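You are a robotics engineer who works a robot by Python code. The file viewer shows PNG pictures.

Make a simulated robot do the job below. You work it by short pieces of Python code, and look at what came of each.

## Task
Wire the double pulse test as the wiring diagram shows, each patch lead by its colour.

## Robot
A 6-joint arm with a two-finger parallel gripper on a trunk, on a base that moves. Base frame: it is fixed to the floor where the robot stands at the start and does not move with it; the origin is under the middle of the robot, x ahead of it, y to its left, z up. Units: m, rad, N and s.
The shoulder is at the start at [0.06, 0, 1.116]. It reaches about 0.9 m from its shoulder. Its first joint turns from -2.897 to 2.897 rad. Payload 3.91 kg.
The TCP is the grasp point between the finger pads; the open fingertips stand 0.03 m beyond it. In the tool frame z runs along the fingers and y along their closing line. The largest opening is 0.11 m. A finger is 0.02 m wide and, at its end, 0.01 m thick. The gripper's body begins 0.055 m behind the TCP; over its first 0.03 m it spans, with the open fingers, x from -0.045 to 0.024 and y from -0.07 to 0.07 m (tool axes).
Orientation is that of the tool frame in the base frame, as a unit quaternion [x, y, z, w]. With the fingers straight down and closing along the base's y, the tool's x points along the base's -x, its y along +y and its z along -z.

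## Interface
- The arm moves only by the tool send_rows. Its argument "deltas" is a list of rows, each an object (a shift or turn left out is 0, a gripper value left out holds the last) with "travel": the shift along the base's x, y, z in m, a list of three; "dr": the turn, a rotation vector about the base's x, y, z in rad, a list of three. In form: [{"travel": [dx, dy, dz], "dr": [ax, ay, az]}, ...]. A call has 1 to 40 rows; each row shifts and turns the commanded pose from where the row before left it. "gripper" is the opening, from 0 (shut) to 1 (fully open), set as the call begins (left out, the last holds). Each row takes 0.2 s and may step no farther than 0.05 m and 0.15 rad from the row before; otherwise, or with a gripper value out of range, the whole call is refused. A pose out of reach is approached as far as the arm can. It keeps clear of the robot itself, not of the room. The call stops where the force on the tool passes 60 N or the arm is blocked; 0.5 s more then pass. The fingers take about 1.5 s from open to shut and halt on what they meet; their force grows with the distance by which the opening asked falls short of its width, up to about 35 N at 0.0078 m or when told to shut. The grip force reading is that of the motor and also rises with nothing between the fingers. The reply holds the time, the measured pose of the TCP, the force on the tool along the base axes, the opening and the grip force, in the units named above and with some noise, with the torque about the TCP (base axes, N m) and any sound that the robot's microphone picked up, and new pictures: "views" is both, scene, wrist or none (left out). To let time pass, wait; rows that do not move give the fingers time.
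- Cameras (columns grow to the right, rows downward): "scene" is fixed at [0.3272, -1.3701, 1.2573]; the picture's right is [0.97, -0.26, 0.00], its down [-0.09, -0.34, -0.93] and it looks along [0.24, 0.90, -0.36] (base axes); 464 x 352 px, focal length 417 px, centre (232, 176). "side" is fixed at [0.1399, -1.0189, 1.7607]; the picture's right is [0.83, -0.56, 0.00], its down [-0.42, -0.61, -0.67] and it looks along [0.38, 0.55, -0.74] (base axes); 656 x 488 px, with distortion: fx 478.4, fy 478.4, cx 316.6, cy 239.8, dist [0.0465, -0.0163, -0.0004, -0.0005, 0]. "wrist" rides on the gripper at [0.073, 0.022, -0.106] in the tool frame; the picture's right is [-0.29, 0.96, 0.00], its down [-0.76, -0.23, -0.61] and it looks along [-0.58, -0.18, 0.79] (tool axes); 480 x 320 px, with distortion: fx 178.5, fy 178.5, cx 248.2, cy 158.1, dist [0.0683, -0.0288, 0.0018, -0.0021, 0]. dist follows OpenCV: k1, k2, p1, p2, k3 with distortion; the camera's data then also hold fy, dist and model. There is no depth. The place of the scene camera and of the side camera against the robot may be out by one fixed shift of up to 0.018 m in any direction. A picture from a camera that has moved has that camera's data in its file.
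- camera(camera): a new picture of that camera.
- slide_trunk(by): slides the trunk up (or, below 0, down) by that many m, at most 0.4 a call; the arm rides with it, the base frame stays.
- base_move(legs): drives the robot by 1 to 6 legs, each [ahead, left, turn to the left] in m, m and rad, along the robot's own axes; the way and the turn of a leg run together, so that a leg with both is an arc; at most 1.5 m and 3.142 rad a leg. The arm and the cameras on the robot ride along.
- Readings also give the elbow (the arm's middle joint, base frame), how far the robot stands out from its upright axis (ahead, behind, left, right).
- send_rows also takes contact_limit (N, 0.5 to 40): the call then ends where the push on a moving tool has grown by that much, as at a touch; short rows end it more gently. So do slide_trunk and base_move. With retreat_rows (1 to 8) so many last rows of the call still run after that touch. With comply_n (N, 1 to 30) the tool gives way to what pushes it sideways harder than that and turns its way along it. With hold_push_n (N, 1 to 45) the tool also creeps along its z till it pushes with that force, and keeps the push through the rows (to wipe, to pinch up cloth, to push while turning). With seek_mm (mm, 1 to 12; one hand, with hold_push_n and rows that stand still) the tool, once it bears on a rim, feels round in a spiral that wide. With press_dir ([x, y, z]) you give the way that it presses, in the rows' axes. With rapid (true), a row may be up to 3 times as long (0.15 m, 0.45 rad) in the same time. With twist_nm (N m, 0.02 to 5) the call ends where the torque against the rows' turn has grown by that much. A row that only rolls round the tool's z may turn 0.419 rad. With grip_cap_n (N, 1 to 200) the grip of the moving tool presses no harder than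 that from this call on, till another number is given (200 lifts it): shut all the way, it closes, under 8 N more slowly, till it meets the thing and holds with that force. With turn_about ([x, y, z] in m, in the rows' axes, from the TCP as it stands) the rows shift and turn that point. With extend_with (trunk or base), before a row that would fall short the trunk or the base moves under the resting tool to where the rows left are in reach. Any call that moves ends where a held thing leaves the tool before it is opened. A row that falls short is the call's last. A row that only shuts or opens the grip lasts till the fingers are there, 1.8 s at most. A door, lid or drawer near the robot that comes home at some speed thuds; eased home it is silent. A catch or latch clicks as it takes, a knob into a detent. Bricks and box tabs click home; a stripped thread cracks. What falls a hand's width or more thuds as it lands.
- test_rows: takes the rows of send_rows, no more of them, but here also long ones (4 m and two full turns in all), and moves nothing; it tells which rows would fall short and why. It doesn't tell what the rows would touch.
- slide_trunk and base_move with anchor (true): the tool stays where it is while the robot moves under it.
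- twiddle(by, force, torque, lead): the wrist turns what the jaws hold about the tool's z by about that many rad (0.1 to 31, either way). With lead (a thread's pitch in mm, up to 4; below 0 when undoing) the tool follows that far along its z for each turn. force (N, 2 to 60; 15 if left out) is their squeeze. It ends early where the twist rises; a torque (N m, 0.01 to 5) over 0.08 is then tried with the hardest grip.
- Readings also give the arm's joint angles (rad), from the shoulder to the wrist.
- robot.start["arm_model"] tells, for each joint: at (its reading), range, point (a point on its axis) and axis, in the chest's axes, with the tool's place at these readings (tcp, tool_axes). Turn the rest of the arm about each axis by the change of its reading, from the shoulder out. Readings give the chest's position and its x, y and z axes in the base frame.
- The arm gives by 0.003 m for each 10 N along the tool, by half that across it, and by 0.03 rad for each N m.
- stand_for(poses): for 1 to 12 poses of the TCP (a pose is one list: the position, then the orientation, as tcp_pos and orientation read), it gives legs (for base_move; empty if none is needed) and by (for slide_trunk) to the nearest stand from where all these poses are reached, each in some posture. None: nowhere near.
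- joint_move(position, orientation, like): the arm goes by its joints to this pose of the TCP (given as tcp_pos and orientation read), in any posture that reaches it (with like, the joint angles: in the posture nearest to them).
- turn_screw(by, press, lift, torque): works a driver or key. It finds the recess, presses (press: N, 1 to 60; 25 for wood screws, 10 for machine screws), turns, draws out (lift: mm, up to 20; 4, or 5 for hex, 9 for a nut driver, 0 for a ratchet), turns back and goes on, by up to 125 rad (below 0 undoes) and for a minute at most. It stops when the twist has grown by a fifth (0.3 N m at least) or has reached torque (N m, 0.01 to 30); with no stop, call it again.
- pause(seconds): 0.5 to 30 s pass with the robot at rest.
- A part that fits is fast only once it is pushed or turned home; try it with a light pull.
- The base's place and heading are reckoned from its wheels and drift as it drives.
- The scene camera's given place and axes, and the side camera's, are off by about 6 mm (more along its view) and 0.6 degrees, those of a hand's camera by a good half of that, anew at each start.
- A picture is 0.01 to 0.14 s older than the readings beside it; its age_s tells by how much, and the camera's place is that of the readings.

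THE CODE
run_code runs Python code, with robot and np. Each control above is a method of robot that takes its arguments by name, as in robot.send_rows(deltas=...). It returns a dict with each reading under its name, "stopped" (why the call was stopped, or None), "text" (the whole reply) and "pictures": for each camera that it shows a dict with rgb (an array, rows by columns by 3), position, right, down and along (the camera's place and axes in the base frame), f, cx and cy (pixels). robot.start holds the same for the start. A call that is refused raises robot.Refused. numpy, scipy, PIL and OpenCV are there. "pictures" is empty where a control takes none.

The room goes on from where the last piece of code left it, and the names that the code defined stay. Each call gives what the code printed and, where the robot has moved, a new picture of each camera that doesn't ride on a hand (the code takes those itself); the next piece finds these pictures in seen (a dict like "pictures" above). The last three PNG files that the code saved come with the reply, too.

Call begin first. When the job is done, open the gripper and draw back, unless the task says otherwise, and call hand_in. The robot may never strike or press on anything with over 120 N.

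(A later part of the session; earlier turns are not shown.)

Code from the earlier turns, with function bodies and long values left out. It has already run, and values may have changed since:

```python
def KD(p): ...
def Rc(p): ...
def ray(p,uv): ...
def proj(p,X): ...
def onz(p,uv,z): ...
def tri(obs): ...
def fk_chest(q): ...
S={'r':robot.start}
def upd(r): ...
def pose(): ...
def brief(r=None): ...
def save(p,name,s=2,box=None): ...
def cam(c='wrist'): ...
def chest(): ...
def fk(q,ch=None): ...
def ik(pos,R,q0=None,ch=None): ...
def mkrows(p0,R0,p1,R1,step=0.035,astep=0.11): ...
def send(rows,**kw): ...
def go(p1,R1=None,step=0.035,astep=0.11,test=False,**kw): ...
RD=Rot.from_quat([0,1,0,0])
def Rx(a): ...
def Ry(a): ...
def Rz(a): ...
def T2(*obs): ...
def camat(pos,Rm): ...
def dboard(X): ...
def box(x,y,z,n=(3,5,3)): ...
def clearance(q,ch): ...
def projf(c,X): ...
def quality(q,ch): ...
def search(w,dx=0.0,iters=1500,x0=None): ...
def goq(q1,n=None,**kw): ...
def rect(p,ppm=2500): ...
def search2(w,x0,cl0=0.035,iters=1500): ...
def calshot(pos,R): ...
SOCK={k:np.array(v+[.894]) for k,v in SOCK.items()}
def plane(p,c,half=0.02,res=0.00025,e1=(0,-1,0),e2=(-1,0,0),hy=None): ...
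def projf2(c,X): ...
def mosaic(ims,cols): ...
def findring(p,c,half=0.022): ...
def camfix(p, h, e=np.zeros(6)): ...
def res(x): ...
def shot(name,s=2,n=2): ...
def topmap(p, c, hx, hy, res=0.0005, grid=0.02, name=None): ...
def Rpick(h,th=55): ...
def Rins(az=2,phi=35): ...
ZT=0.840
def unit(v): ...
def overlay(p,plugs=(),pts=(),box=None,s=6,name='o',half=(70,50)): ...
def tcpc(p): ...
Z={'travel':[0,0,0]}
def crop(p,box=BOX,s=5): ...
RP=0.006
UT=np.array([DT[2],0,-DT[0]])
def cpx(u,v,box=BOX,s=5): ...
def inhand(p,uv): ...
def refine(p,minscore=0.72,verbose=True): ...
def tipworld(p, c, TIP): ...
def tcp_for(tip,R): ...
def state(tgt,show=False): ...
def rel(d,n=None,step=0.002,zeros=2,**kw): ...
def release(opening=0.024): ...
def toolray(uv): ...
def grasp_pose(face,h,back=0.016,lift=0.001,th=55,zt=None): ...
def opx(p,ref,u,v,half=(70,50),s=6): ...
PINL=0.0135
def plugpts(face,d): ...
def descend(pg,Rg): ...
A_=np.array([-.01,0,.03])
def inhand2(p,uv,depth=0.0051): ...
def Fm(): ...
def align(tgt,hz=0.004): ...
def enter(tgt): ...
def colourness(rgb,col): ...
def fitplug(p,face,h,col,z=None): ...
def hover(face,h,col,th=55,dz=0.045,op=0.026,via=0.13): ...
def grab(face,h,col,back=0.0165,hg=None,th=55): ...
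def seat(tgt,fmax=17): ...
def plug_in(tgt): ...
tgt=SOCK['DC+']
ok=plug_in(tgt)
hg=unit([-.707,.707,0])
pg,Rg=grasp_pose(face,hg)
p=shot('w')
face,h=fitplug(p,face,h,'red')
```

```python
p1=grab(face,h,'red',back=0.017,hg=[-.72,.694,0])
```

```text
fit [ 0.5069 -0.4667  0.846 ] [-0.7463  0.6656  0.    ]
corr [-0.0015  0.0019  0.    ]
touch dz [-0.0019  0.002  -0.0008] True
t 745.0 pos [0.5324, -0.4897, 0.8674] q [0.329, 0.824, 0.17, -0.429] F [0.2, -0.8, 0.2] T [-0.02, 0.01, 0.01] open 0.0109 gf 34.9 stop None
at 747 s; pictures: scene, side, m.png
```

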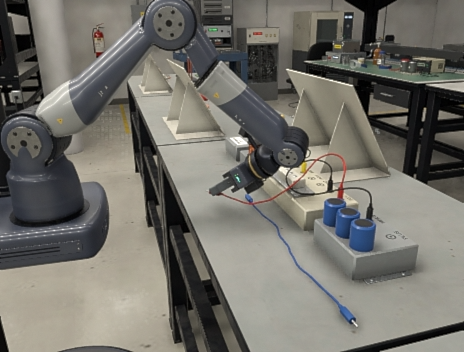

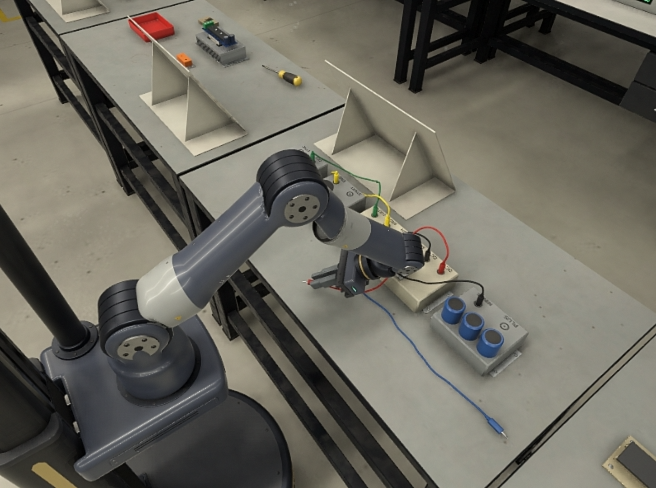

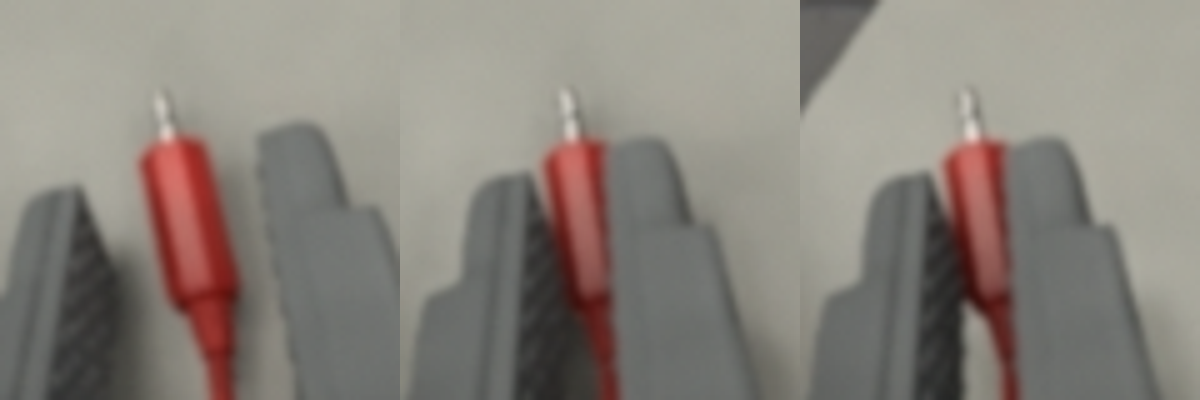

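```python
TIP=inhand2(p1,cpx(165,87))
tgt=SOCK['PLUS'];Ri=Rins()
go([0.58,-0.52,1.0],Rpick([-.72,.694],20),step=0.015,astep=0.06); sc1=cam('scene')
go([0.68,-0.60,1.09],Ri,step=0.015,astep=0.06); brief(); sc2=cam('scene')
print(go([0.80,-0.70,1.08],test=True))
go([0.80,-0.70,1.08],Ri,step=0.012,contact_limit=4); brief(); sc3=cam('scene')
go(tcp_for(tgt+[0.015,-0.01,0.08],Ri),Ri,step=0.012,contact_limit=4); brief()
go(tcp_for(tgt+[0,0,0.04],Ri),Ri,step=0.008,contact_limit=4); p,c,tw=state(tgt,True)
overlay(c,[(tw+[0,0,PINL],[0,0,-1])],[tgt],half=(60,60),s=6); refine(p)
save(mosaic([crop(x,(200,70,440,290),2) for x in (sc1,sc2,sc3,cam('scene'))],2),'sc',1)
```

```text
TIP [0.012  0.0004 0.0526] along 0.031131298188132366
t 754.3 pos [0.6817, -0.6023, 1.0909] q [-0.012, 0.954, 0.003, 0.3] F [-0.1, -0.1, 0.1] T [-0.02, 0.03, -0.01] open 0.0109 gf 34.8 stop None
every row is in reach
t 761.5 pos [0.7988, -0.6975, 1.083] q [-0.018, 0.954, 0.008, 0.301] F [-0.8, 0.1, 0.0] T [0.01, 0.03, 0.03] open 0.0109 gf 34.8 stop None
t 767.5 pos [0.7695, -0.8148, 1.0194] q [-0.018, 0.954, 0.008, 0.301] F [0.3, 0.3, -0.6] T [0.0, 0.0, 0.03] open 0.0109 gf 34.7 stop None
tip-sock mm [-1.2 -0.9 38.9] F [0.5, -0.1, -0.5] T [-0.01, -0.03, 0.02] stop False
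rings [('PLUS', 0.89)] e [ 0.0014  0.      0.      0.0001 -0.001  -0.0004] res 0.04995582245626906
at 770 s; pictures: scene, side, w.png, o.png, sc.png
```

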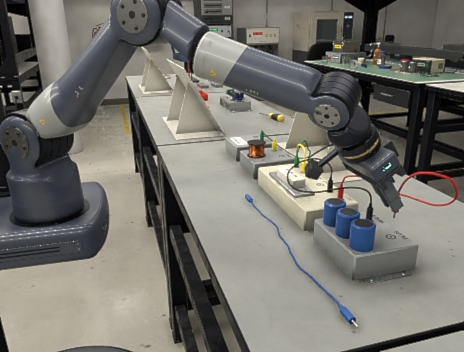

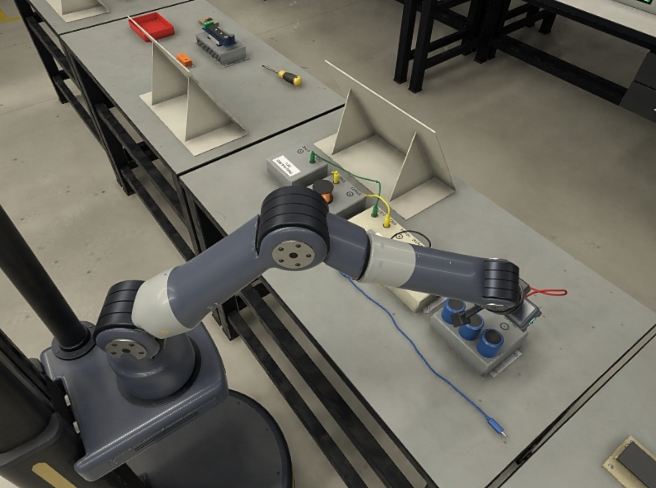

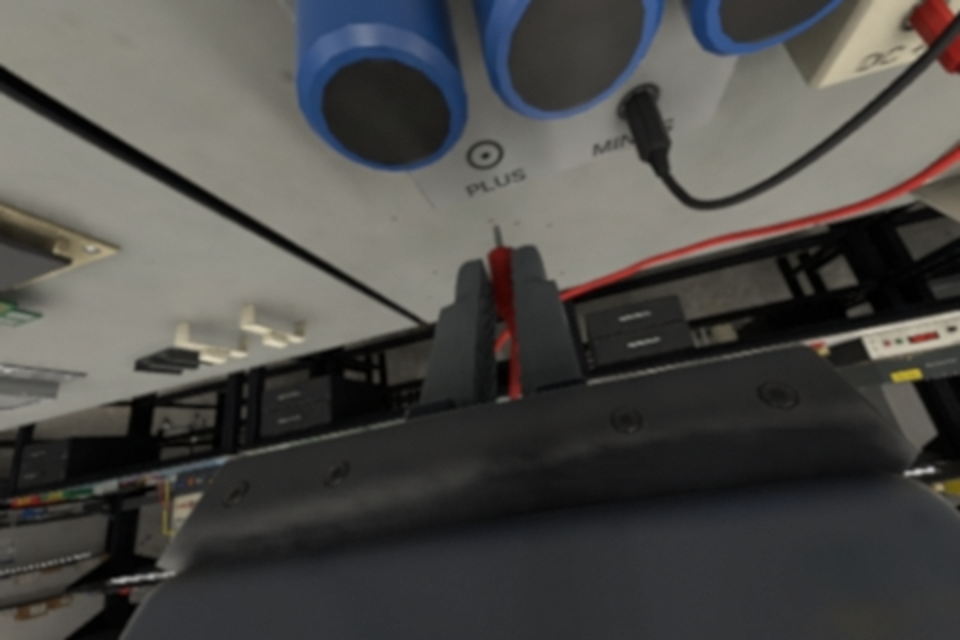

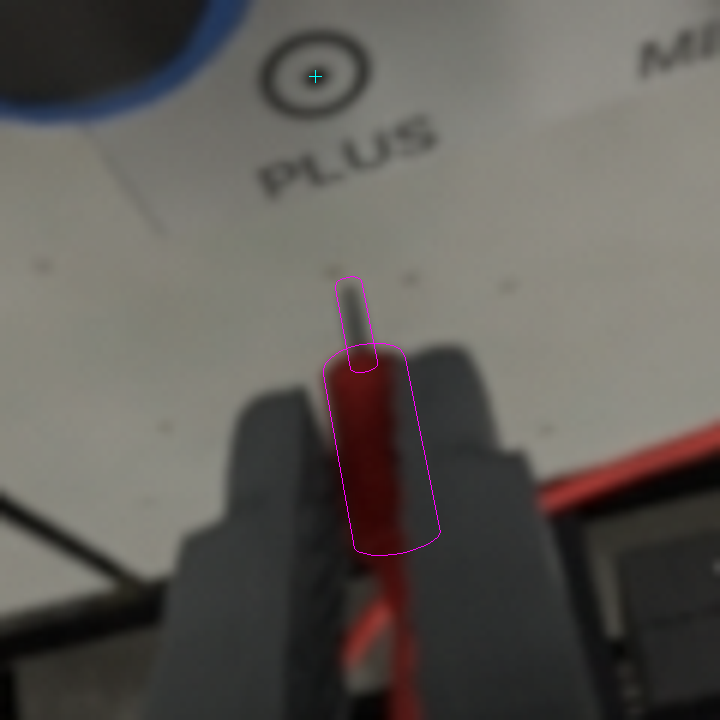

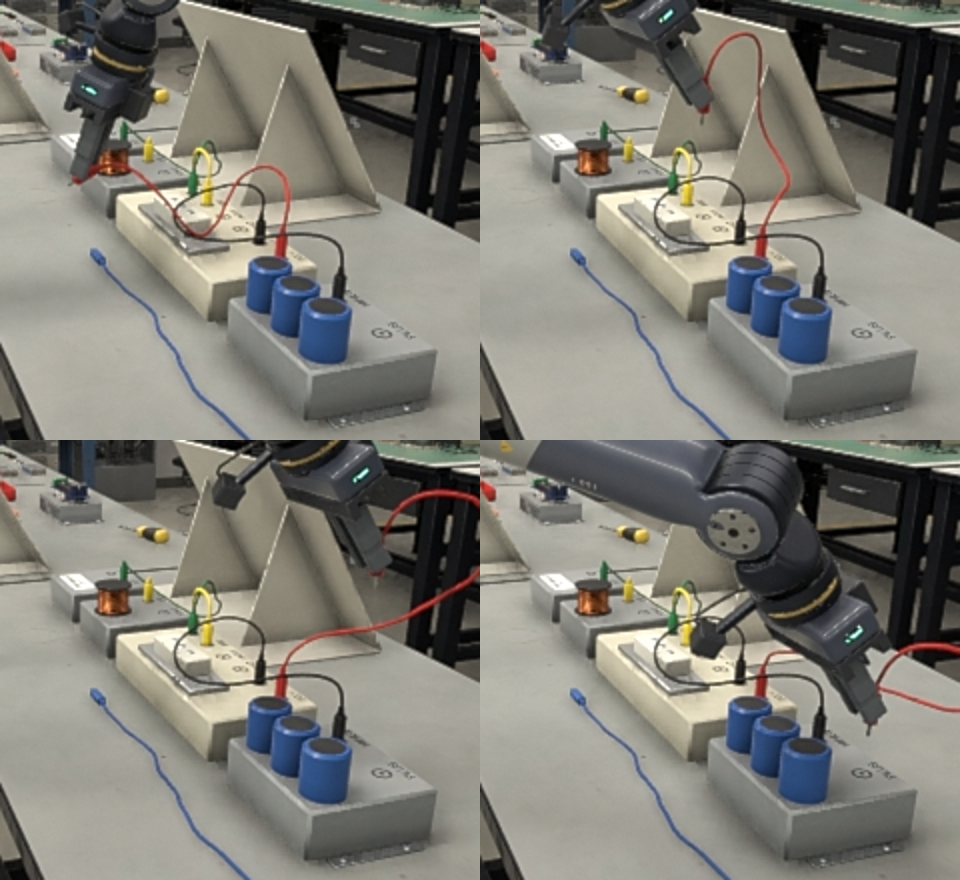

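```python
rel([0.001,0.0008,-0.02],step=0.004,contact_limit=4)
ok=plug_in(tgt); print(ok)
if ok:
    release(0.022); shot('w')
    go([0.66,-0.72,1.10],Rz(17)*RD); send([Z]*3,gripper=1); p=shot('w2')
```

```text
tip-sock mm [ 0.6 -0.5 20.8] F [-0.1, -0.3, -1.0] T [-0.01, 0.02, -0.02] stop False
tip-sock mm [-0.5  1.7  7.6] F [0.4, 0.2, 0.1] T [0.01, -0.02, -0.03] stop False
tip-sock mm [ 0.5 -1.4  3.7] F [0.4, -0.1, -0.5] T [0.01, 0.0, 0.02] stop False
tip-sock mm [ 0.6 -0.9  4. ] F [-0.3, 1.1, 0.1] T [0.02, -0.02, 0.0] stop False
tip-sock mm [0.2 0.2 0.3] F [-0.4, -0.4, 0.3] T [0.03, 0.01, -0.03] stop False
tip-sock mm [-0.8  0.6 -0. ] F [0.1, -0.7, 0.6] T [0.0, 0.01, 0.02] stop False
tip-sock mm [-1.  -0.8 -1.4] F [-1.8, -0.5, 0.1] T [-0.06, 0.1, 0.0] stop False
tip-sock mm [-1.  -1.8 -5. ] F [-3.2, -1.0, 2.3] T [-0.06, 0.1, -0.03] stop False
tip-sock mm [-1.1  0.8 -4.5] F [-0.2, -2.1, 4.2] T [-0.08, -0.01, -0.02] stop False
tip-sock mm [-1.9  0.1 -7.1] F [-1.6, -0.6, 3.8] T [0.03, -0.03, 0.02] stop False
tip-sock mm [-0.6 -0.8 -7.5] F [-0.8, -1.2, 4.3] T [-0.04, -0.07, 0.0] stop False
tip-sock mm [-1.9 -0.2 -9.3] F [-2.9, 0.8, 9.1] T [0.02, -0.04, 0.02] stop False
tip-sock mm [ -1.6  -0.4 -10.4] F [-3.1, 0.4, 11.4] T [0.11, -0.1, 0.02] stop False
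tip-sock mm [ -1.9  -0.8 -12.4] F [-3.7, 1.0, 9.0] T [0.06, -0.1, 0.06] stop False
tip-sock mm [ -1.   -0.7 -13.2] F [-1.2, -1.4, 8.9] T [0.0, -0.1, 0.02] stop False
tip-sock mm [ -0.7   0.4 -13.3] F [-0.7, 0.1, 12.0] T [0.03, -0.19, 0.04] stop False
tip-sock mm [ -1.   -0.1 -12.9] F [-1.0, 1.8, 14.6] T [0.1, -0.26, 0.04] stop False
tip-sock mm [ -1.3  -0.4 -13. ] F [-2.8, 0.1, 20.4] T [0.04, -0.29, 0.03] stop False
-- unload
tip-sock mm [ -1.3  -0.4 -13. ] F [1.6, 0.6, 14.8] T [0.04, -0.38, 0.02] stop False
tip-sock mm [ -0.7   0.4 -13.6] F [0.3, 0.1, 9.7] T [-0.04, -0.28, -0.01] stop False
tip-sock mm [ -0.4  -0.3 -14.3] F [-1.0, -1.3, 4.7] T [-0.01, -0.11, -0.05] stop False
tip-sock mm [ -1.    0.2 -14.6] F [0.5, -0.4, 3.1] T [-0.03, -0.11, -0.01] stop False
tip-sock mm [ -1.1  -1.3 -14.9] F [1.8, -1.5, 2.1] T [-0.06, -0.17, -0.03] stop False
tip-sock mm [ -1.2  -1.2 -14.8] F [1.5, -2.2, -0.6] T [-0.12, -0.13, -0.04] stop False
tip-sock mm [ -0.3  -0.6 -13.9] F [-0.3, -0.7, -1.3] T [-0.05, -0.01, -0.01] stop False
tip-sock mm [ -0.3  -0.7 -13.9] F [-0.2, 0.7, -0.2] T [0.0, 0.0, 0.01] stop False
depths 0.013040559574642785 0.01394898903374564
True
t 805.2 pos [0.7528, -0.803, 0.9253] q [-0.015, 0.954, 0.003, 0.298] F [-0.2, 0.1, -0.9] T [-0.04, -0.02, 0.02] open 0.0219 gf 0.2 stop None
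t 807.8 pos [0.731, -0.804, 0.9558] q [-0.015, 0.954, 0.004, 0.299] F [0.1, 0.0, 0.3] T [0.01, 0.02, -0.01] open 0.0219 gf 0.1 stop None
at 813 s; pictures: scene, side, m.png, w.png, w2.png
```

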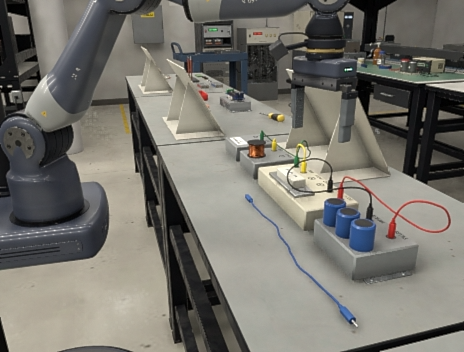

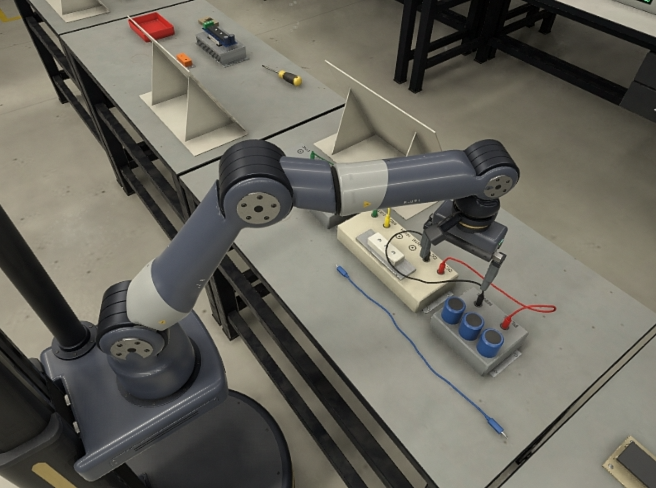

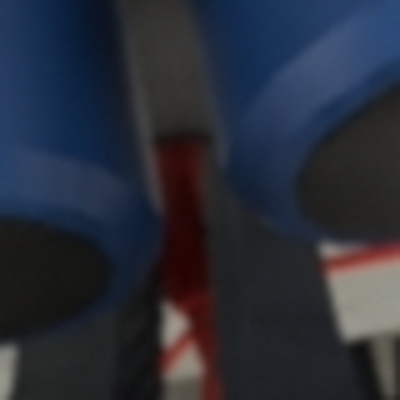

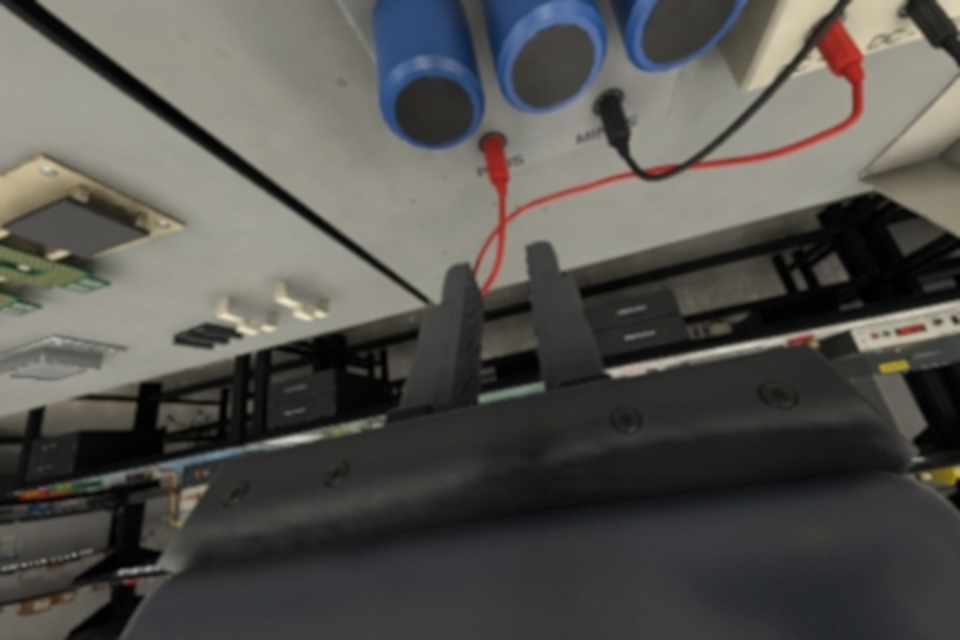

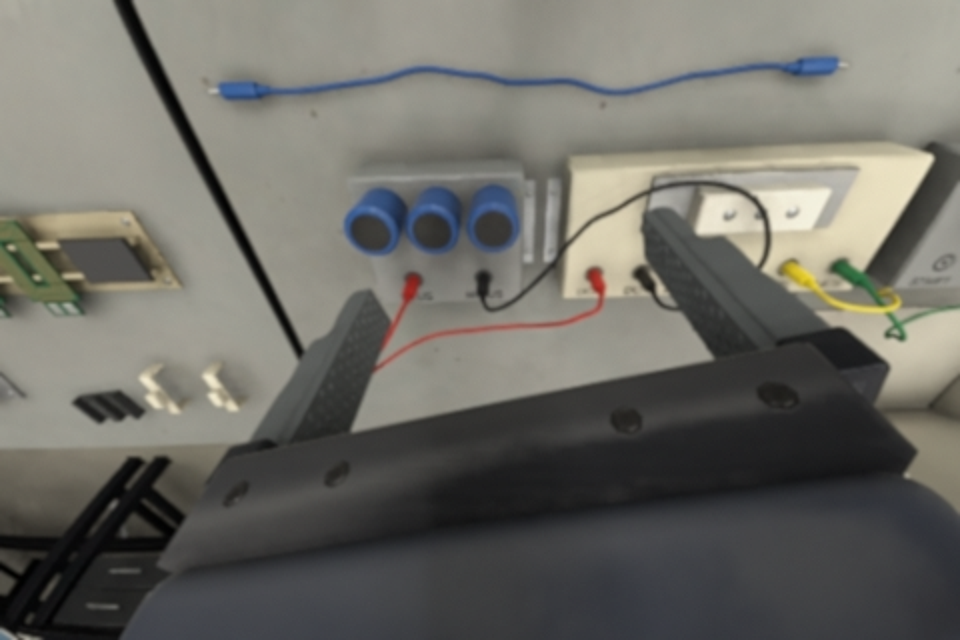

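```python
go([0.58,-0.50,1.10],Rz(-60)*RD)
upd(robot.slide_trunk(by=-0.05))
hg=unit([0.125,0.99,0]); face=np.array([0.605,-0.453,ZT+RP]); h=np.array([0,1.,0])
pg,Rg=grasp_pose(face+[0.002,0,0],hg)
go(pg+[0,0,0.13],Rg,gripper=0.026/0.11); go(pg+[0,0,0.045],Rg,step=0.012,contact_limit=4); brief()
p=shot('w'); face,h=fitplug(p,face,h,'blue'); overlay(p,[(face,h)]);
```

```text
t 824.2 pos [0.6033, -0.4867, 0.912] q [0.663, 0.588, 0.347, -0.306] F [-0.3, -0.6, -0.4] T [0.01, 0.03, -0.01] open 0.0264 gf 0.1 stop None
fit [ 0.6037 -0.4553  0.846 ] [-0.0473  0.9989  0.    ]
at 824 s; pictures: scene, side, w.png, o.png
```

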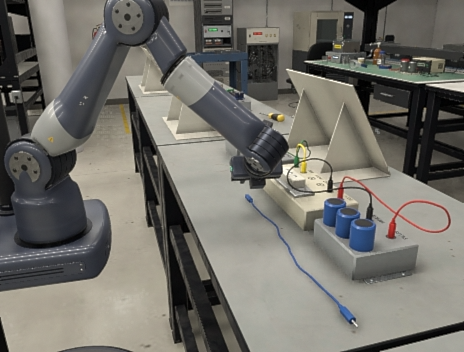

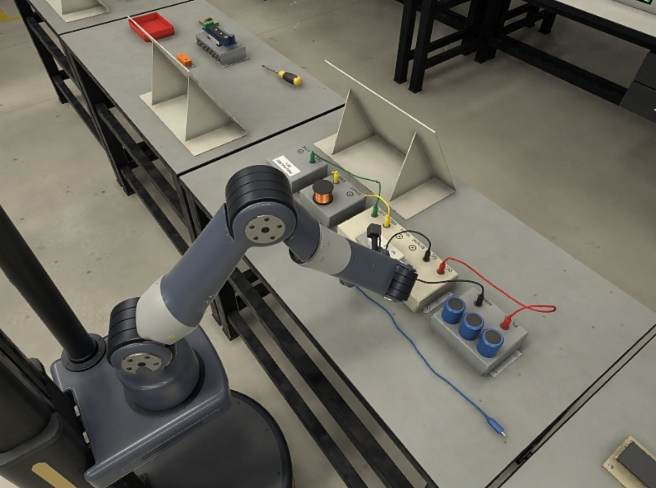

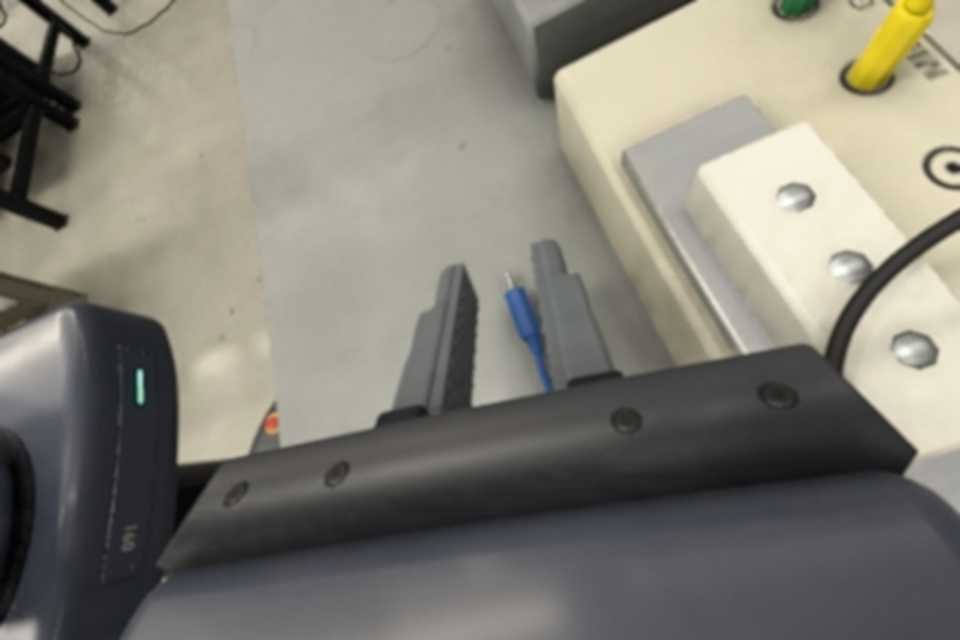

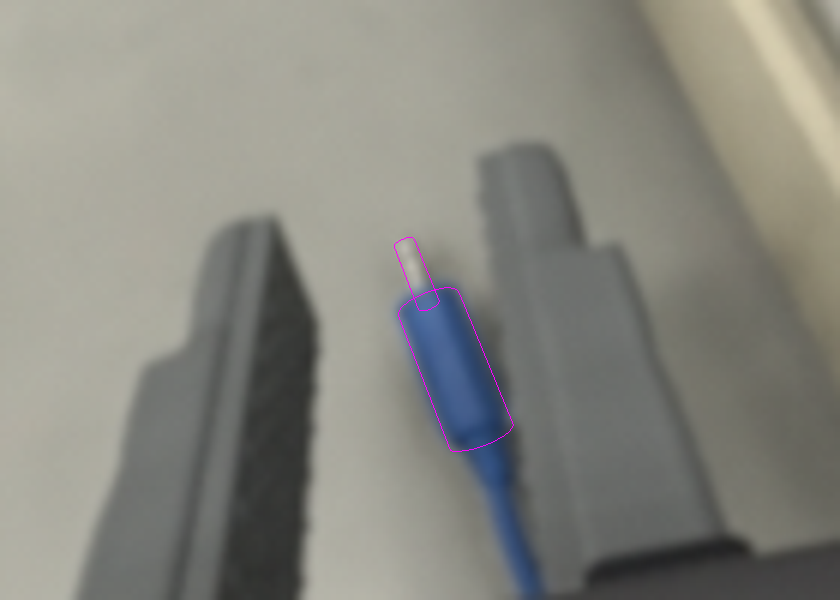

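```python
p1=grab(face,h,'blue',back=0.016,hg=[0.09,1,0])
```

```text
fit [ 0.6048 -0.455   0.846 ] [-0.0409  0.9992  0.    ]
corr [-0.0004  0.0026  0.    ]
touch dz [0.0014 0.0045 0.0001] True
t 832.3 pos [0.6038, -0.4867, 0.8677] q [0.657, 0.597, 0.338, -0.312] F [-1.8, 0.6, 1.7] T [0.01, 0.05, 0.01] open 0.0106 gf 34.9 stop None
at 834 s; pictures: scene, side, m.png
```

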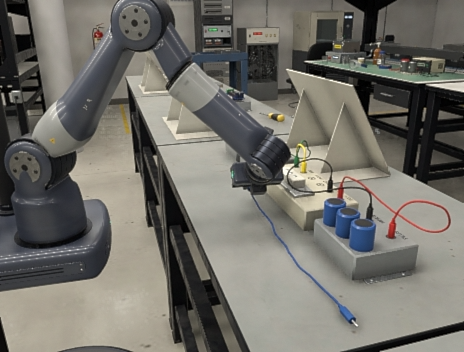

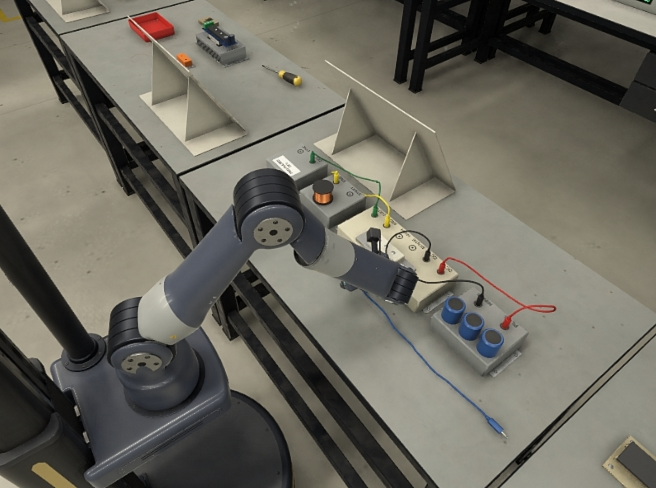

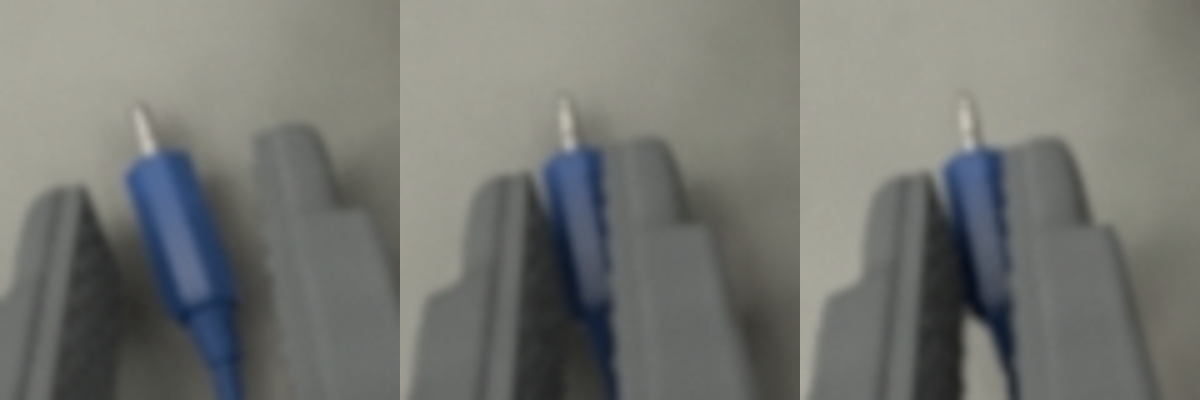

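```python
Xa=inhand(p1,cpx(163,94)); print((Xa-A_)@UT)
TIP=inhand2(p1,cpx(163,94),depth=0.0047)
tgt=SOCK['START'];Ri=Rins()
go([0.50,-0.40,0.90],step=0.012)
print(go([0.49,-0.07,0.90],step=0.02,test=True))
go([0.49,-0.07,0.90],step=0.012); brief(); sc1=cam('scene')
go([0.51,-0.15,1.0],step=0.02)
go([0.62,-0.27,1.05],Ri,step=0.02,astep=0.08); brief(); sc2=cam('scene')
go(tcp_for(tgt+[0,0,0.10],Ri),Ri,step=0.012,contact_limit=5)
go(tcp_for(tgt+[0,0,0.04],Ri),Ri,step=0.008,contact_limit=4); p,c,tw=state(tgt,True); refine(p)
overlay(c,[(tw+[0,0,PINL],[0,0,-1])],[tgt],half=(60,60),s=6);
save(np.hstack([crop(x,(160,80,380,280),2) for x in (sc1,sc2,cam('scene'))]),'sc',1)
```

```text
0.0038973325544053227
TIP [ 0.0111 -0.0002  0.052 ] along 0.030137454287148327
every row is in reach
t 843.3 pos [0.49, -0.071, 0.9] q [0.657, 0.597, 0.339, -0.311] F [0.7, 0.3, 0.0] T [-0.04, 0.02, 0.0] open 0.0106 gf 35.1 stop None
t 851.2 pos [0.6148, -0.2676, 1.0533] q [-0.019, 0.954, 0.005, 0.298] F [0.1, -0.6, -0.4] T [0.03, 0.01, 0.02] open 0.0106 gf 34.9 stop None
tip-sock mm [-1.4 -0.4 40.2] F [0.0, 0.8, -0.6] T [0.02, 0.02, -0.02] stop False
rings [] e [0. 0. 0. 0. 0. 0.] res None
at 860 s; pictures: scene, side, w.png, o.png, sc.png
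```

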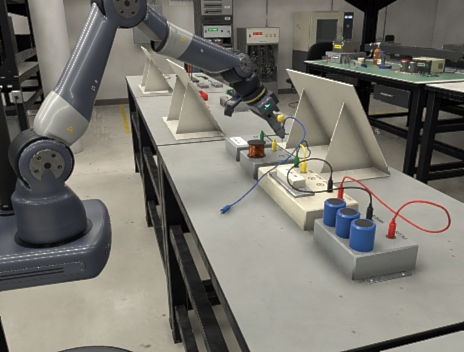

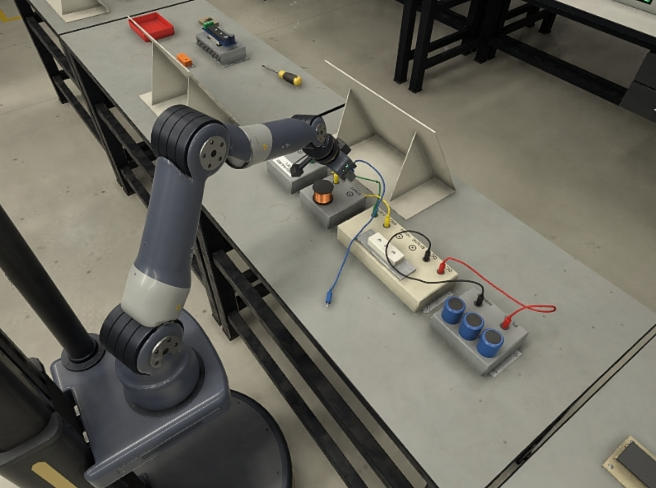

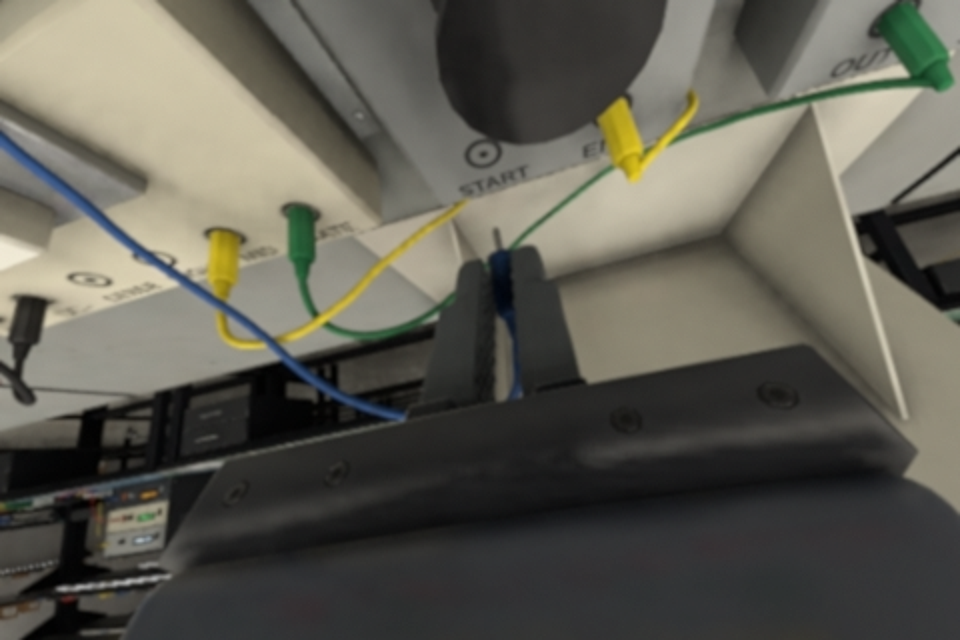

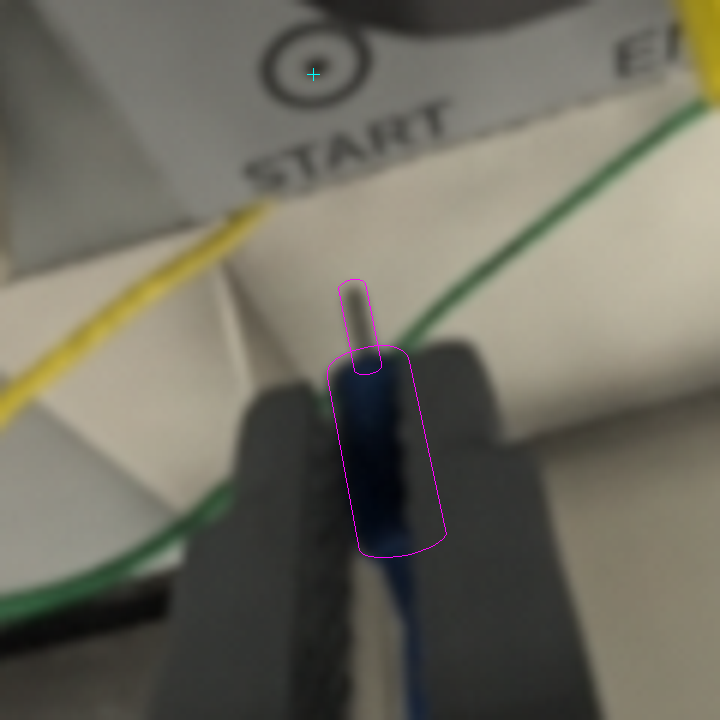

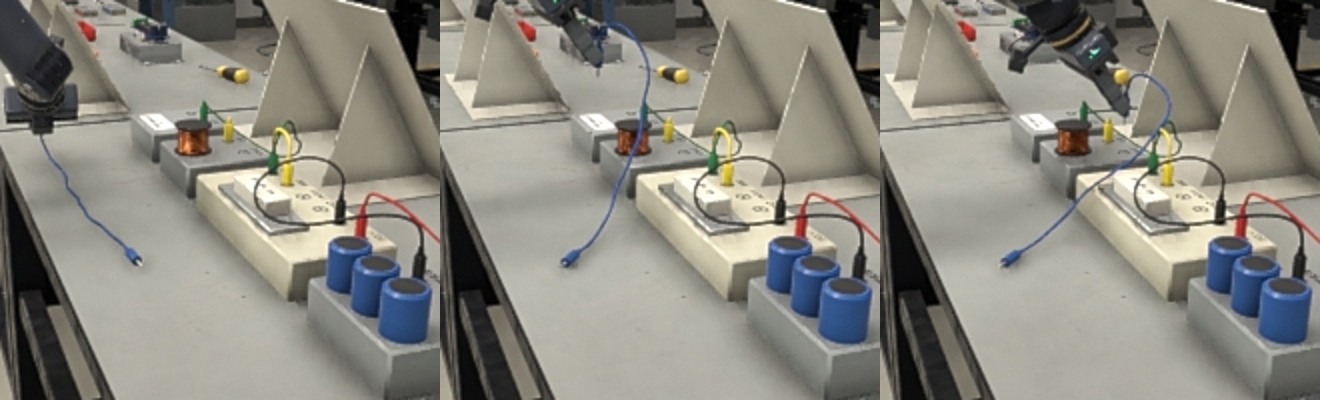

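```python
rel([0.001,0.0005,-0.02],step=0.004,contact_limit=4)
ok=plug_in(tgt); print(ok)
if ok:
    release(0.022); shot('w')
    go([0.58,-0.47,1.10],Rz(17)*Ry(12)*RD); send([Z]*3,gripper=1); p=shot('w2',s=0); topmap(p,[0.57,-0.49,0.846],0.13,0.2,res=0.0004,grid=0.04,name='t');
```

```text
tip-sock mm [ 1.3 -0.  20.5] F [0.6, -0.6, -0.4] T [-0.02, 0.01, -0.04] stop False
tip-sock mm [-2.2  0.9  8.1] F [0.5, 0.1, -0.2] T [0.01, -0.02, 0.0] stop False
tip-sock mm [-0.2 -0.4  3.2] F [0.3, 0.0, 0.4] T [0.03, 0.04, 0.0] stop False
tip-sock mm [ 0.5 -0.   3.8] F [-0.1, -0.5, 0.0] T [-0.01, 0.03, -0.03] stop False
tip-sock mm [-0.9  0.7  1.8] F [0.2, 0.0, 0.5] T [0.03, 0.0, 0.0] stop False
tip-sock mm [-0.8  0.5  0.4] F [0.5, -0.2, 1.0] T [-0.03, 0.0, -0.01] stop False
tip-sock mm [-0.1  0.1 -2. ] F [1.3, -0.3, 1.8] T [-0.01, -0.09, 0.0] stop False
tip-sock mm [ 0.1  0.7 -3.5] F [2.6, 1.9, 2.1] T [0.08, -0.15, 0.01] stop False
tip-sock mm [ 0.8 -0.6 -5.1] F [1.2, -0.2, 3.4] T [0.02, -0.15, 0.0] stop False
tip-sock mm [ 0.   0.6 -6.4] F [1.2, 0.5, 2.2] T [-0.01, -0.16, -0.01] stop False
tip-sock mm [ 0.2  0.4 -7.4] F [1.2, 0.3, 3.1] T [0.02, -0.09, 0.01] stop False
tip-sock mm [ 0.7 -0.  -8.4] F [-1.0, 0.8, 6.1] T [-0.01, -0.09, 0.0] stop False
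tip-sock mm [ 1.5  1.4 -9.2] F [-1.6, 0.3, 9.3] T [0.04, -0.11, -0.01] stop False
tip-sock mm [ -0.7  -0.1 -10.1] F [-2.6, 2.3, 11.1] T [0.1, -0.09, 0.03] stop False
tip-sock mm [ -0.6   0.4 -12.6] F [-1.1, 0.6, 8.6] T [0.03, -0.15, 0.01] stop False
tip-sock mm [  0.3   0.4 -14.2] F [0.9, 0.1, 10.1] T [0.02, -0.28, 0.02] stop False
tip-sock mm [ -0.3   0.2 -13.1] F [0.3, -1.6, 14.3] T [-0.04, -0.32, 0.04] stop False
tip-sock mm [  0.8   0.5 -14.3] F [-0.4, -0.6, 17.7] T [-0.04, -0.39, -0.01] stop False
-- unload
tip-sock mm [  0.3   0.2 -15. ] F [-1.6, 0.2, 13.8] T [0.0, -0.3, 0.02] stop False
tip-sock mm [  0.6   0.8 -14.3] F [0.5, 0.9, 7.8] T [0.04, -0.28, -0.01] stop False
tip-sock mm [ -0.5  -0.4 -14.5] F [-0.7, 0.5, 5.5] T [0.04, -0.16, 0.01] stop False
tip-sock mm [  0.7   0.1 -14. ] F [-1.4, 0.9, 2.2] T [0.0, -0.12, 0.04] stop False
tip-sock mm [  1.7   1.6 -14.2] F [-3.0, -1.5, 2.3] T [-0.06, -0.01, 0.0] stop False
tip-sock mm [  0.7   0.8 -13.3] F [-2.0, 0.2, -2.6] T [0.01, 0.04, 0.02] stop False
tip-sock mm [  0.8  -0.5 -16. ] F [1.3, -0.2, 2.2] T [0.02, -0.1, 0.01] stop False
depths 0.014254418411233982 0.013340915375169349
True
t 894.4 pos [0.7376, -0.2942, 0.9232] q [-0.018, 0.953, 0.005, 0.302] F [0.0, -0.1, 0.2] T [-0.01, 0.0, -0.01] open 0.0217 gf 0.0 stop None
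t 897.0 pos [0.7129, -0.2932, 0.9551] q [-0.018, 0.953, 0.005, 0.302] F [0.9, -0.4, 0.8] T [-0.03, 0.04, -0.01] open 0.0217 gf 0.1 stop None
at 903 s; pictures: scene, side, m.png, w.png, t.png
```

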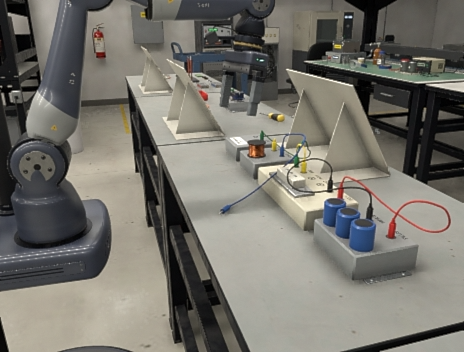

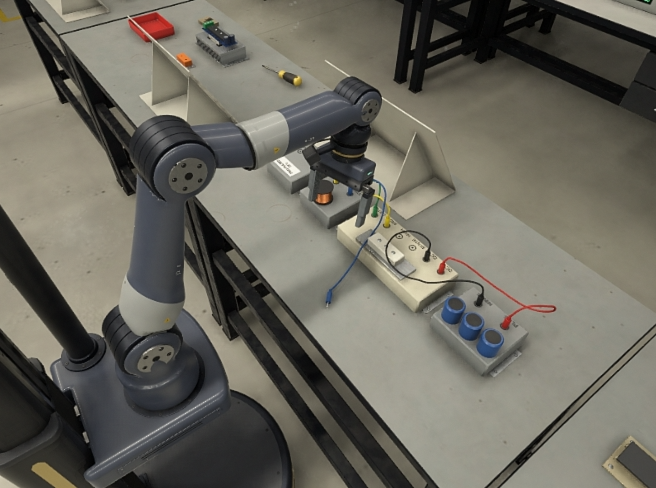

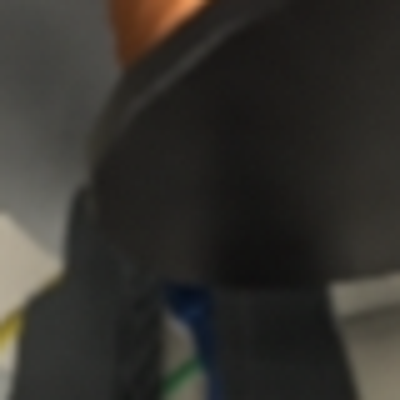

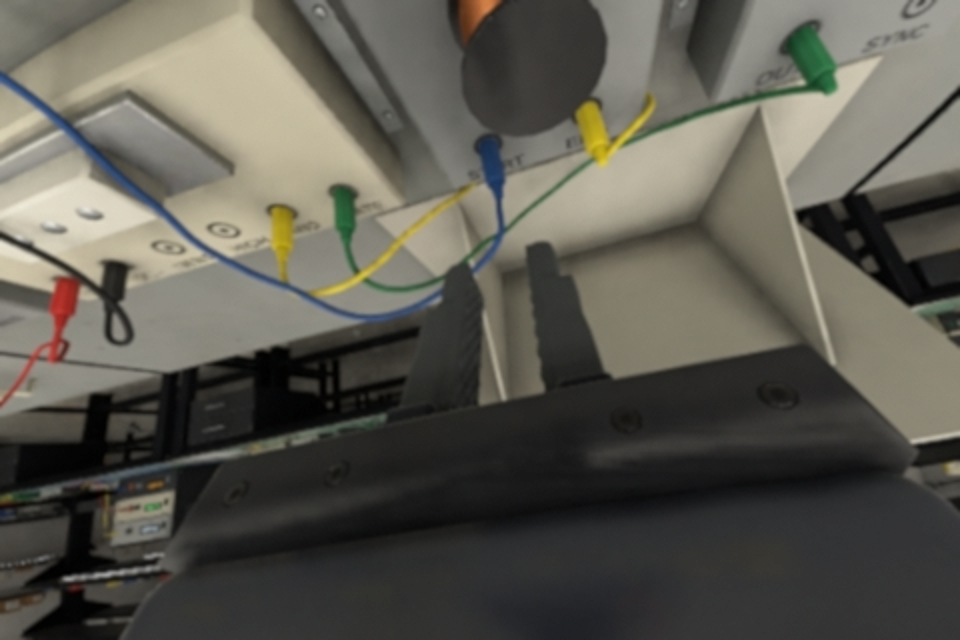

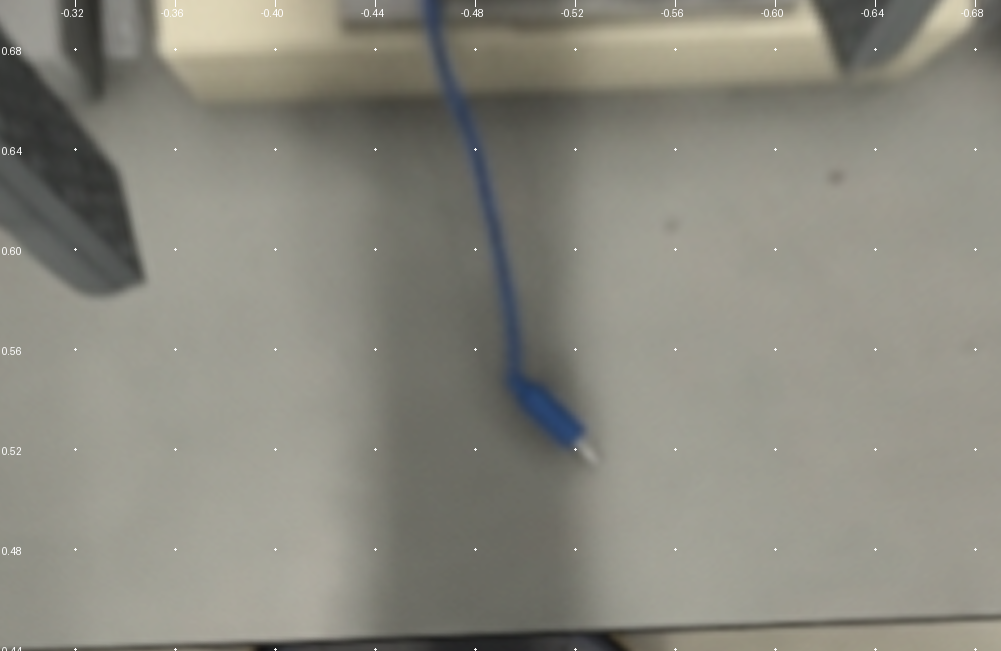

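```python
upd(robot.slide_trunk(by=0.04))
hg=unit([-.574,-.819,0]); face=np.array([0.523,-0.520,ZT+RP]); h=unit([-.71,-.70,0])
pg,Rg=grasp_pose(face-0.018*h+0.018*hg,hg)
print((pg+Rg.apply([[-.045,s*.053,z] for s in(-1,1) for z in(-.055,-.085,-.11)])).round(3).tolist(), ik(pg,Rg,[0,.9,0,1.4,-.6,1.6,-.4]))
go(pg+[0,0,0.16],Rpick(hg,30),gripper=0.028/0.11)
print(go(pg+[0,0,0.045],Rg,test=True))
go(pg+[0,0,0.045],Rg,step=0.012,contact_limit=4); brief(); print(S['r']['joint angles'])
p=shot('w'); face,h=fitplug(p,face,h,'blue'); overlay(p,[(face,h)]);
save(crop(cam('scene'),(160,90,400,270),4),'sc',1)
```

```text
[[0.63, -0.466, 0.861], [0.644, -0.446, 0.878], [0.655, -0.429, 0.893], [0.543, -0.405, 0.861], [0.557, -0.385, 0.878], [0.569, -0.368, 0.893]] (array([-0.2385,  1.0397,  0.    ,  1.3316, -0.5801,  1.5831, -0.4841]), np.float64(2.242559169240665e-09))
every row is in reach
t 910.9 pos [0.5452, -0.4933, 0.9124] q [-0.409, 0.788, -0.214, -0.407] F [0.1, -0.4, 0.4] T [0.0, 0.02, 0.0] open 0.028 gf 0.0 stop None
[-0.237, 0.937, 0.0, 1.354, -0.581, 1.644, -0.525]
fit [ 0.5245 -0.5192  0.846 ] [-0.6989 -0.7153  0.    ]
at 911 s; pictures: scene, side, w.png, o.png, sc.png
```

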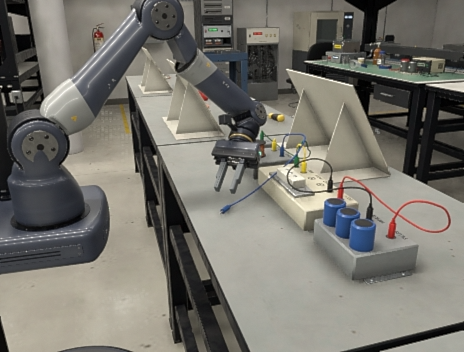

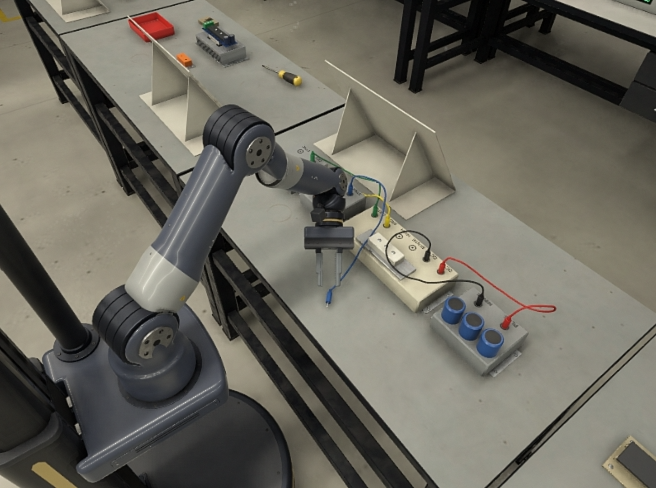

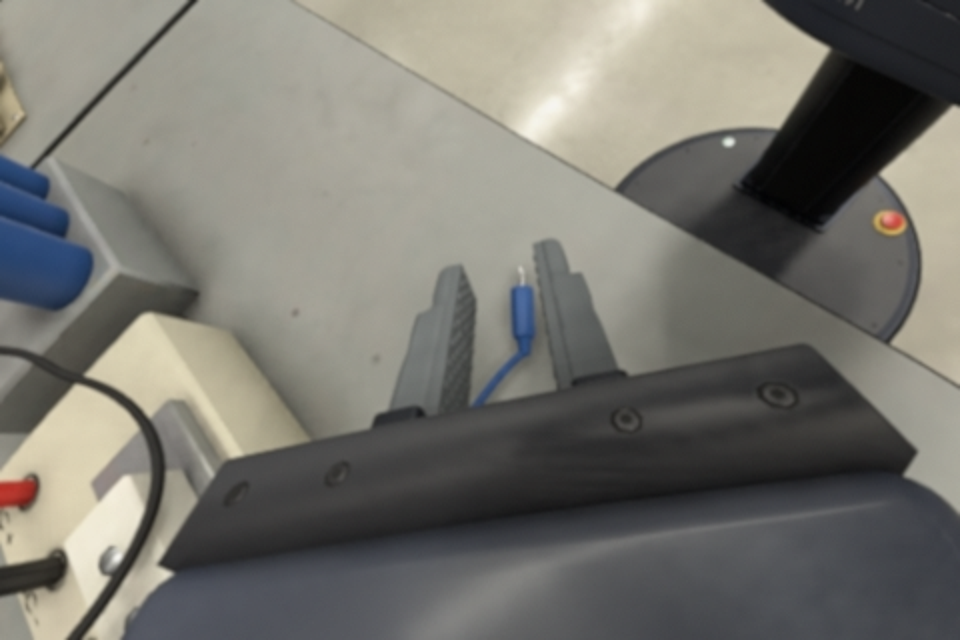

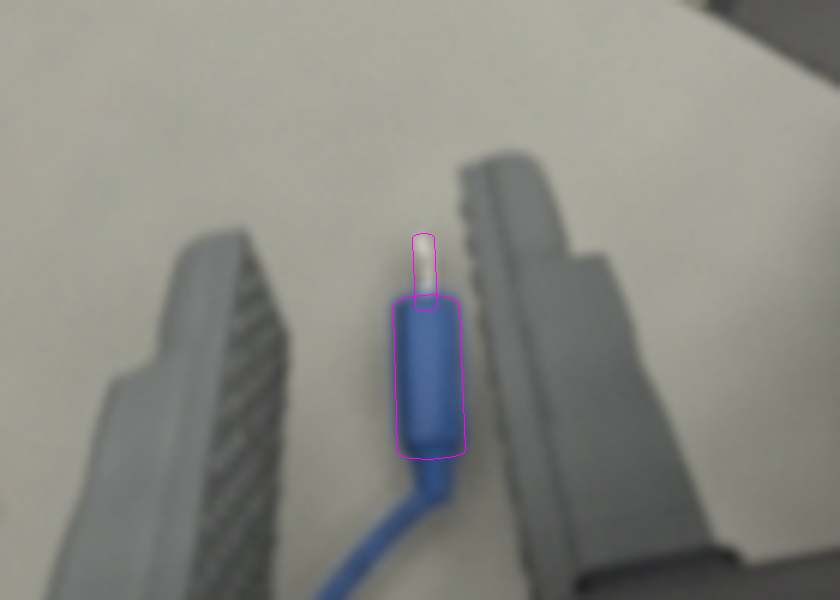

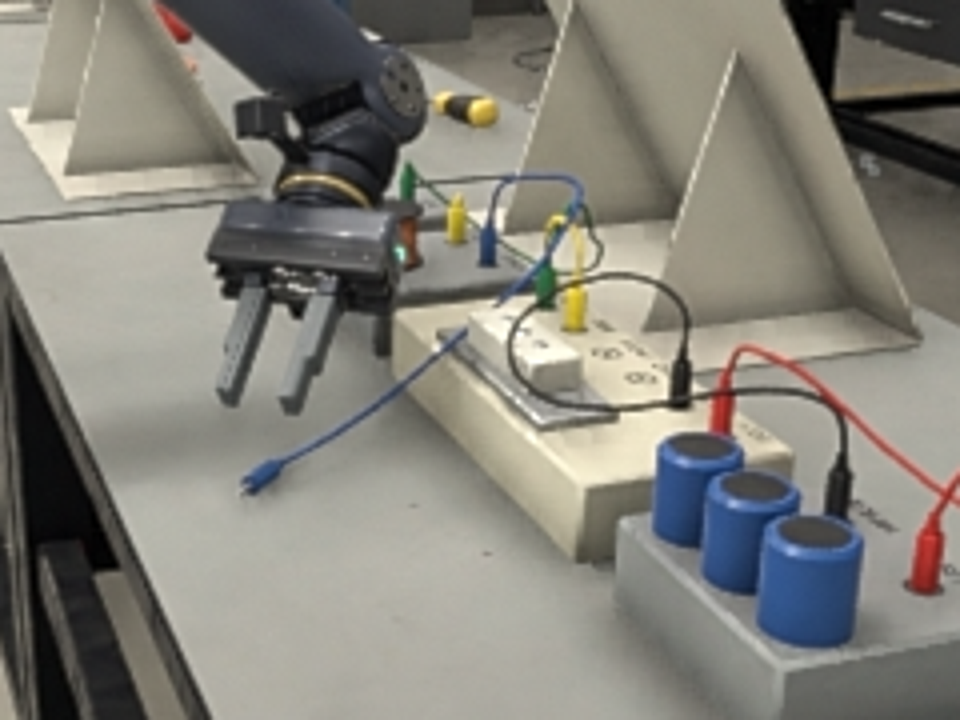

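```python
p1=grab(face,h,'blue',back=0.0168,hg=hg)
```

```text
fit [ 0.5248 -0.5192  0.846 ] [-0.6975 -0.7166  0.    ]
corr [ 0.0004 -0.0017  0.    ]
touch dz [-0.0015 -0.0024 -0.002 ] True
t 919.7 pos [0.5466, -0.4959, 0.8654] q [-0.409, 0.787, -0.211, -0.412] F [-0.2, -0.3, -0.1] T [0.03, 0.0, 0.01] open 0.011 gf 34.7 stop None
at 921 s; pictures: scene, side, m.png
```

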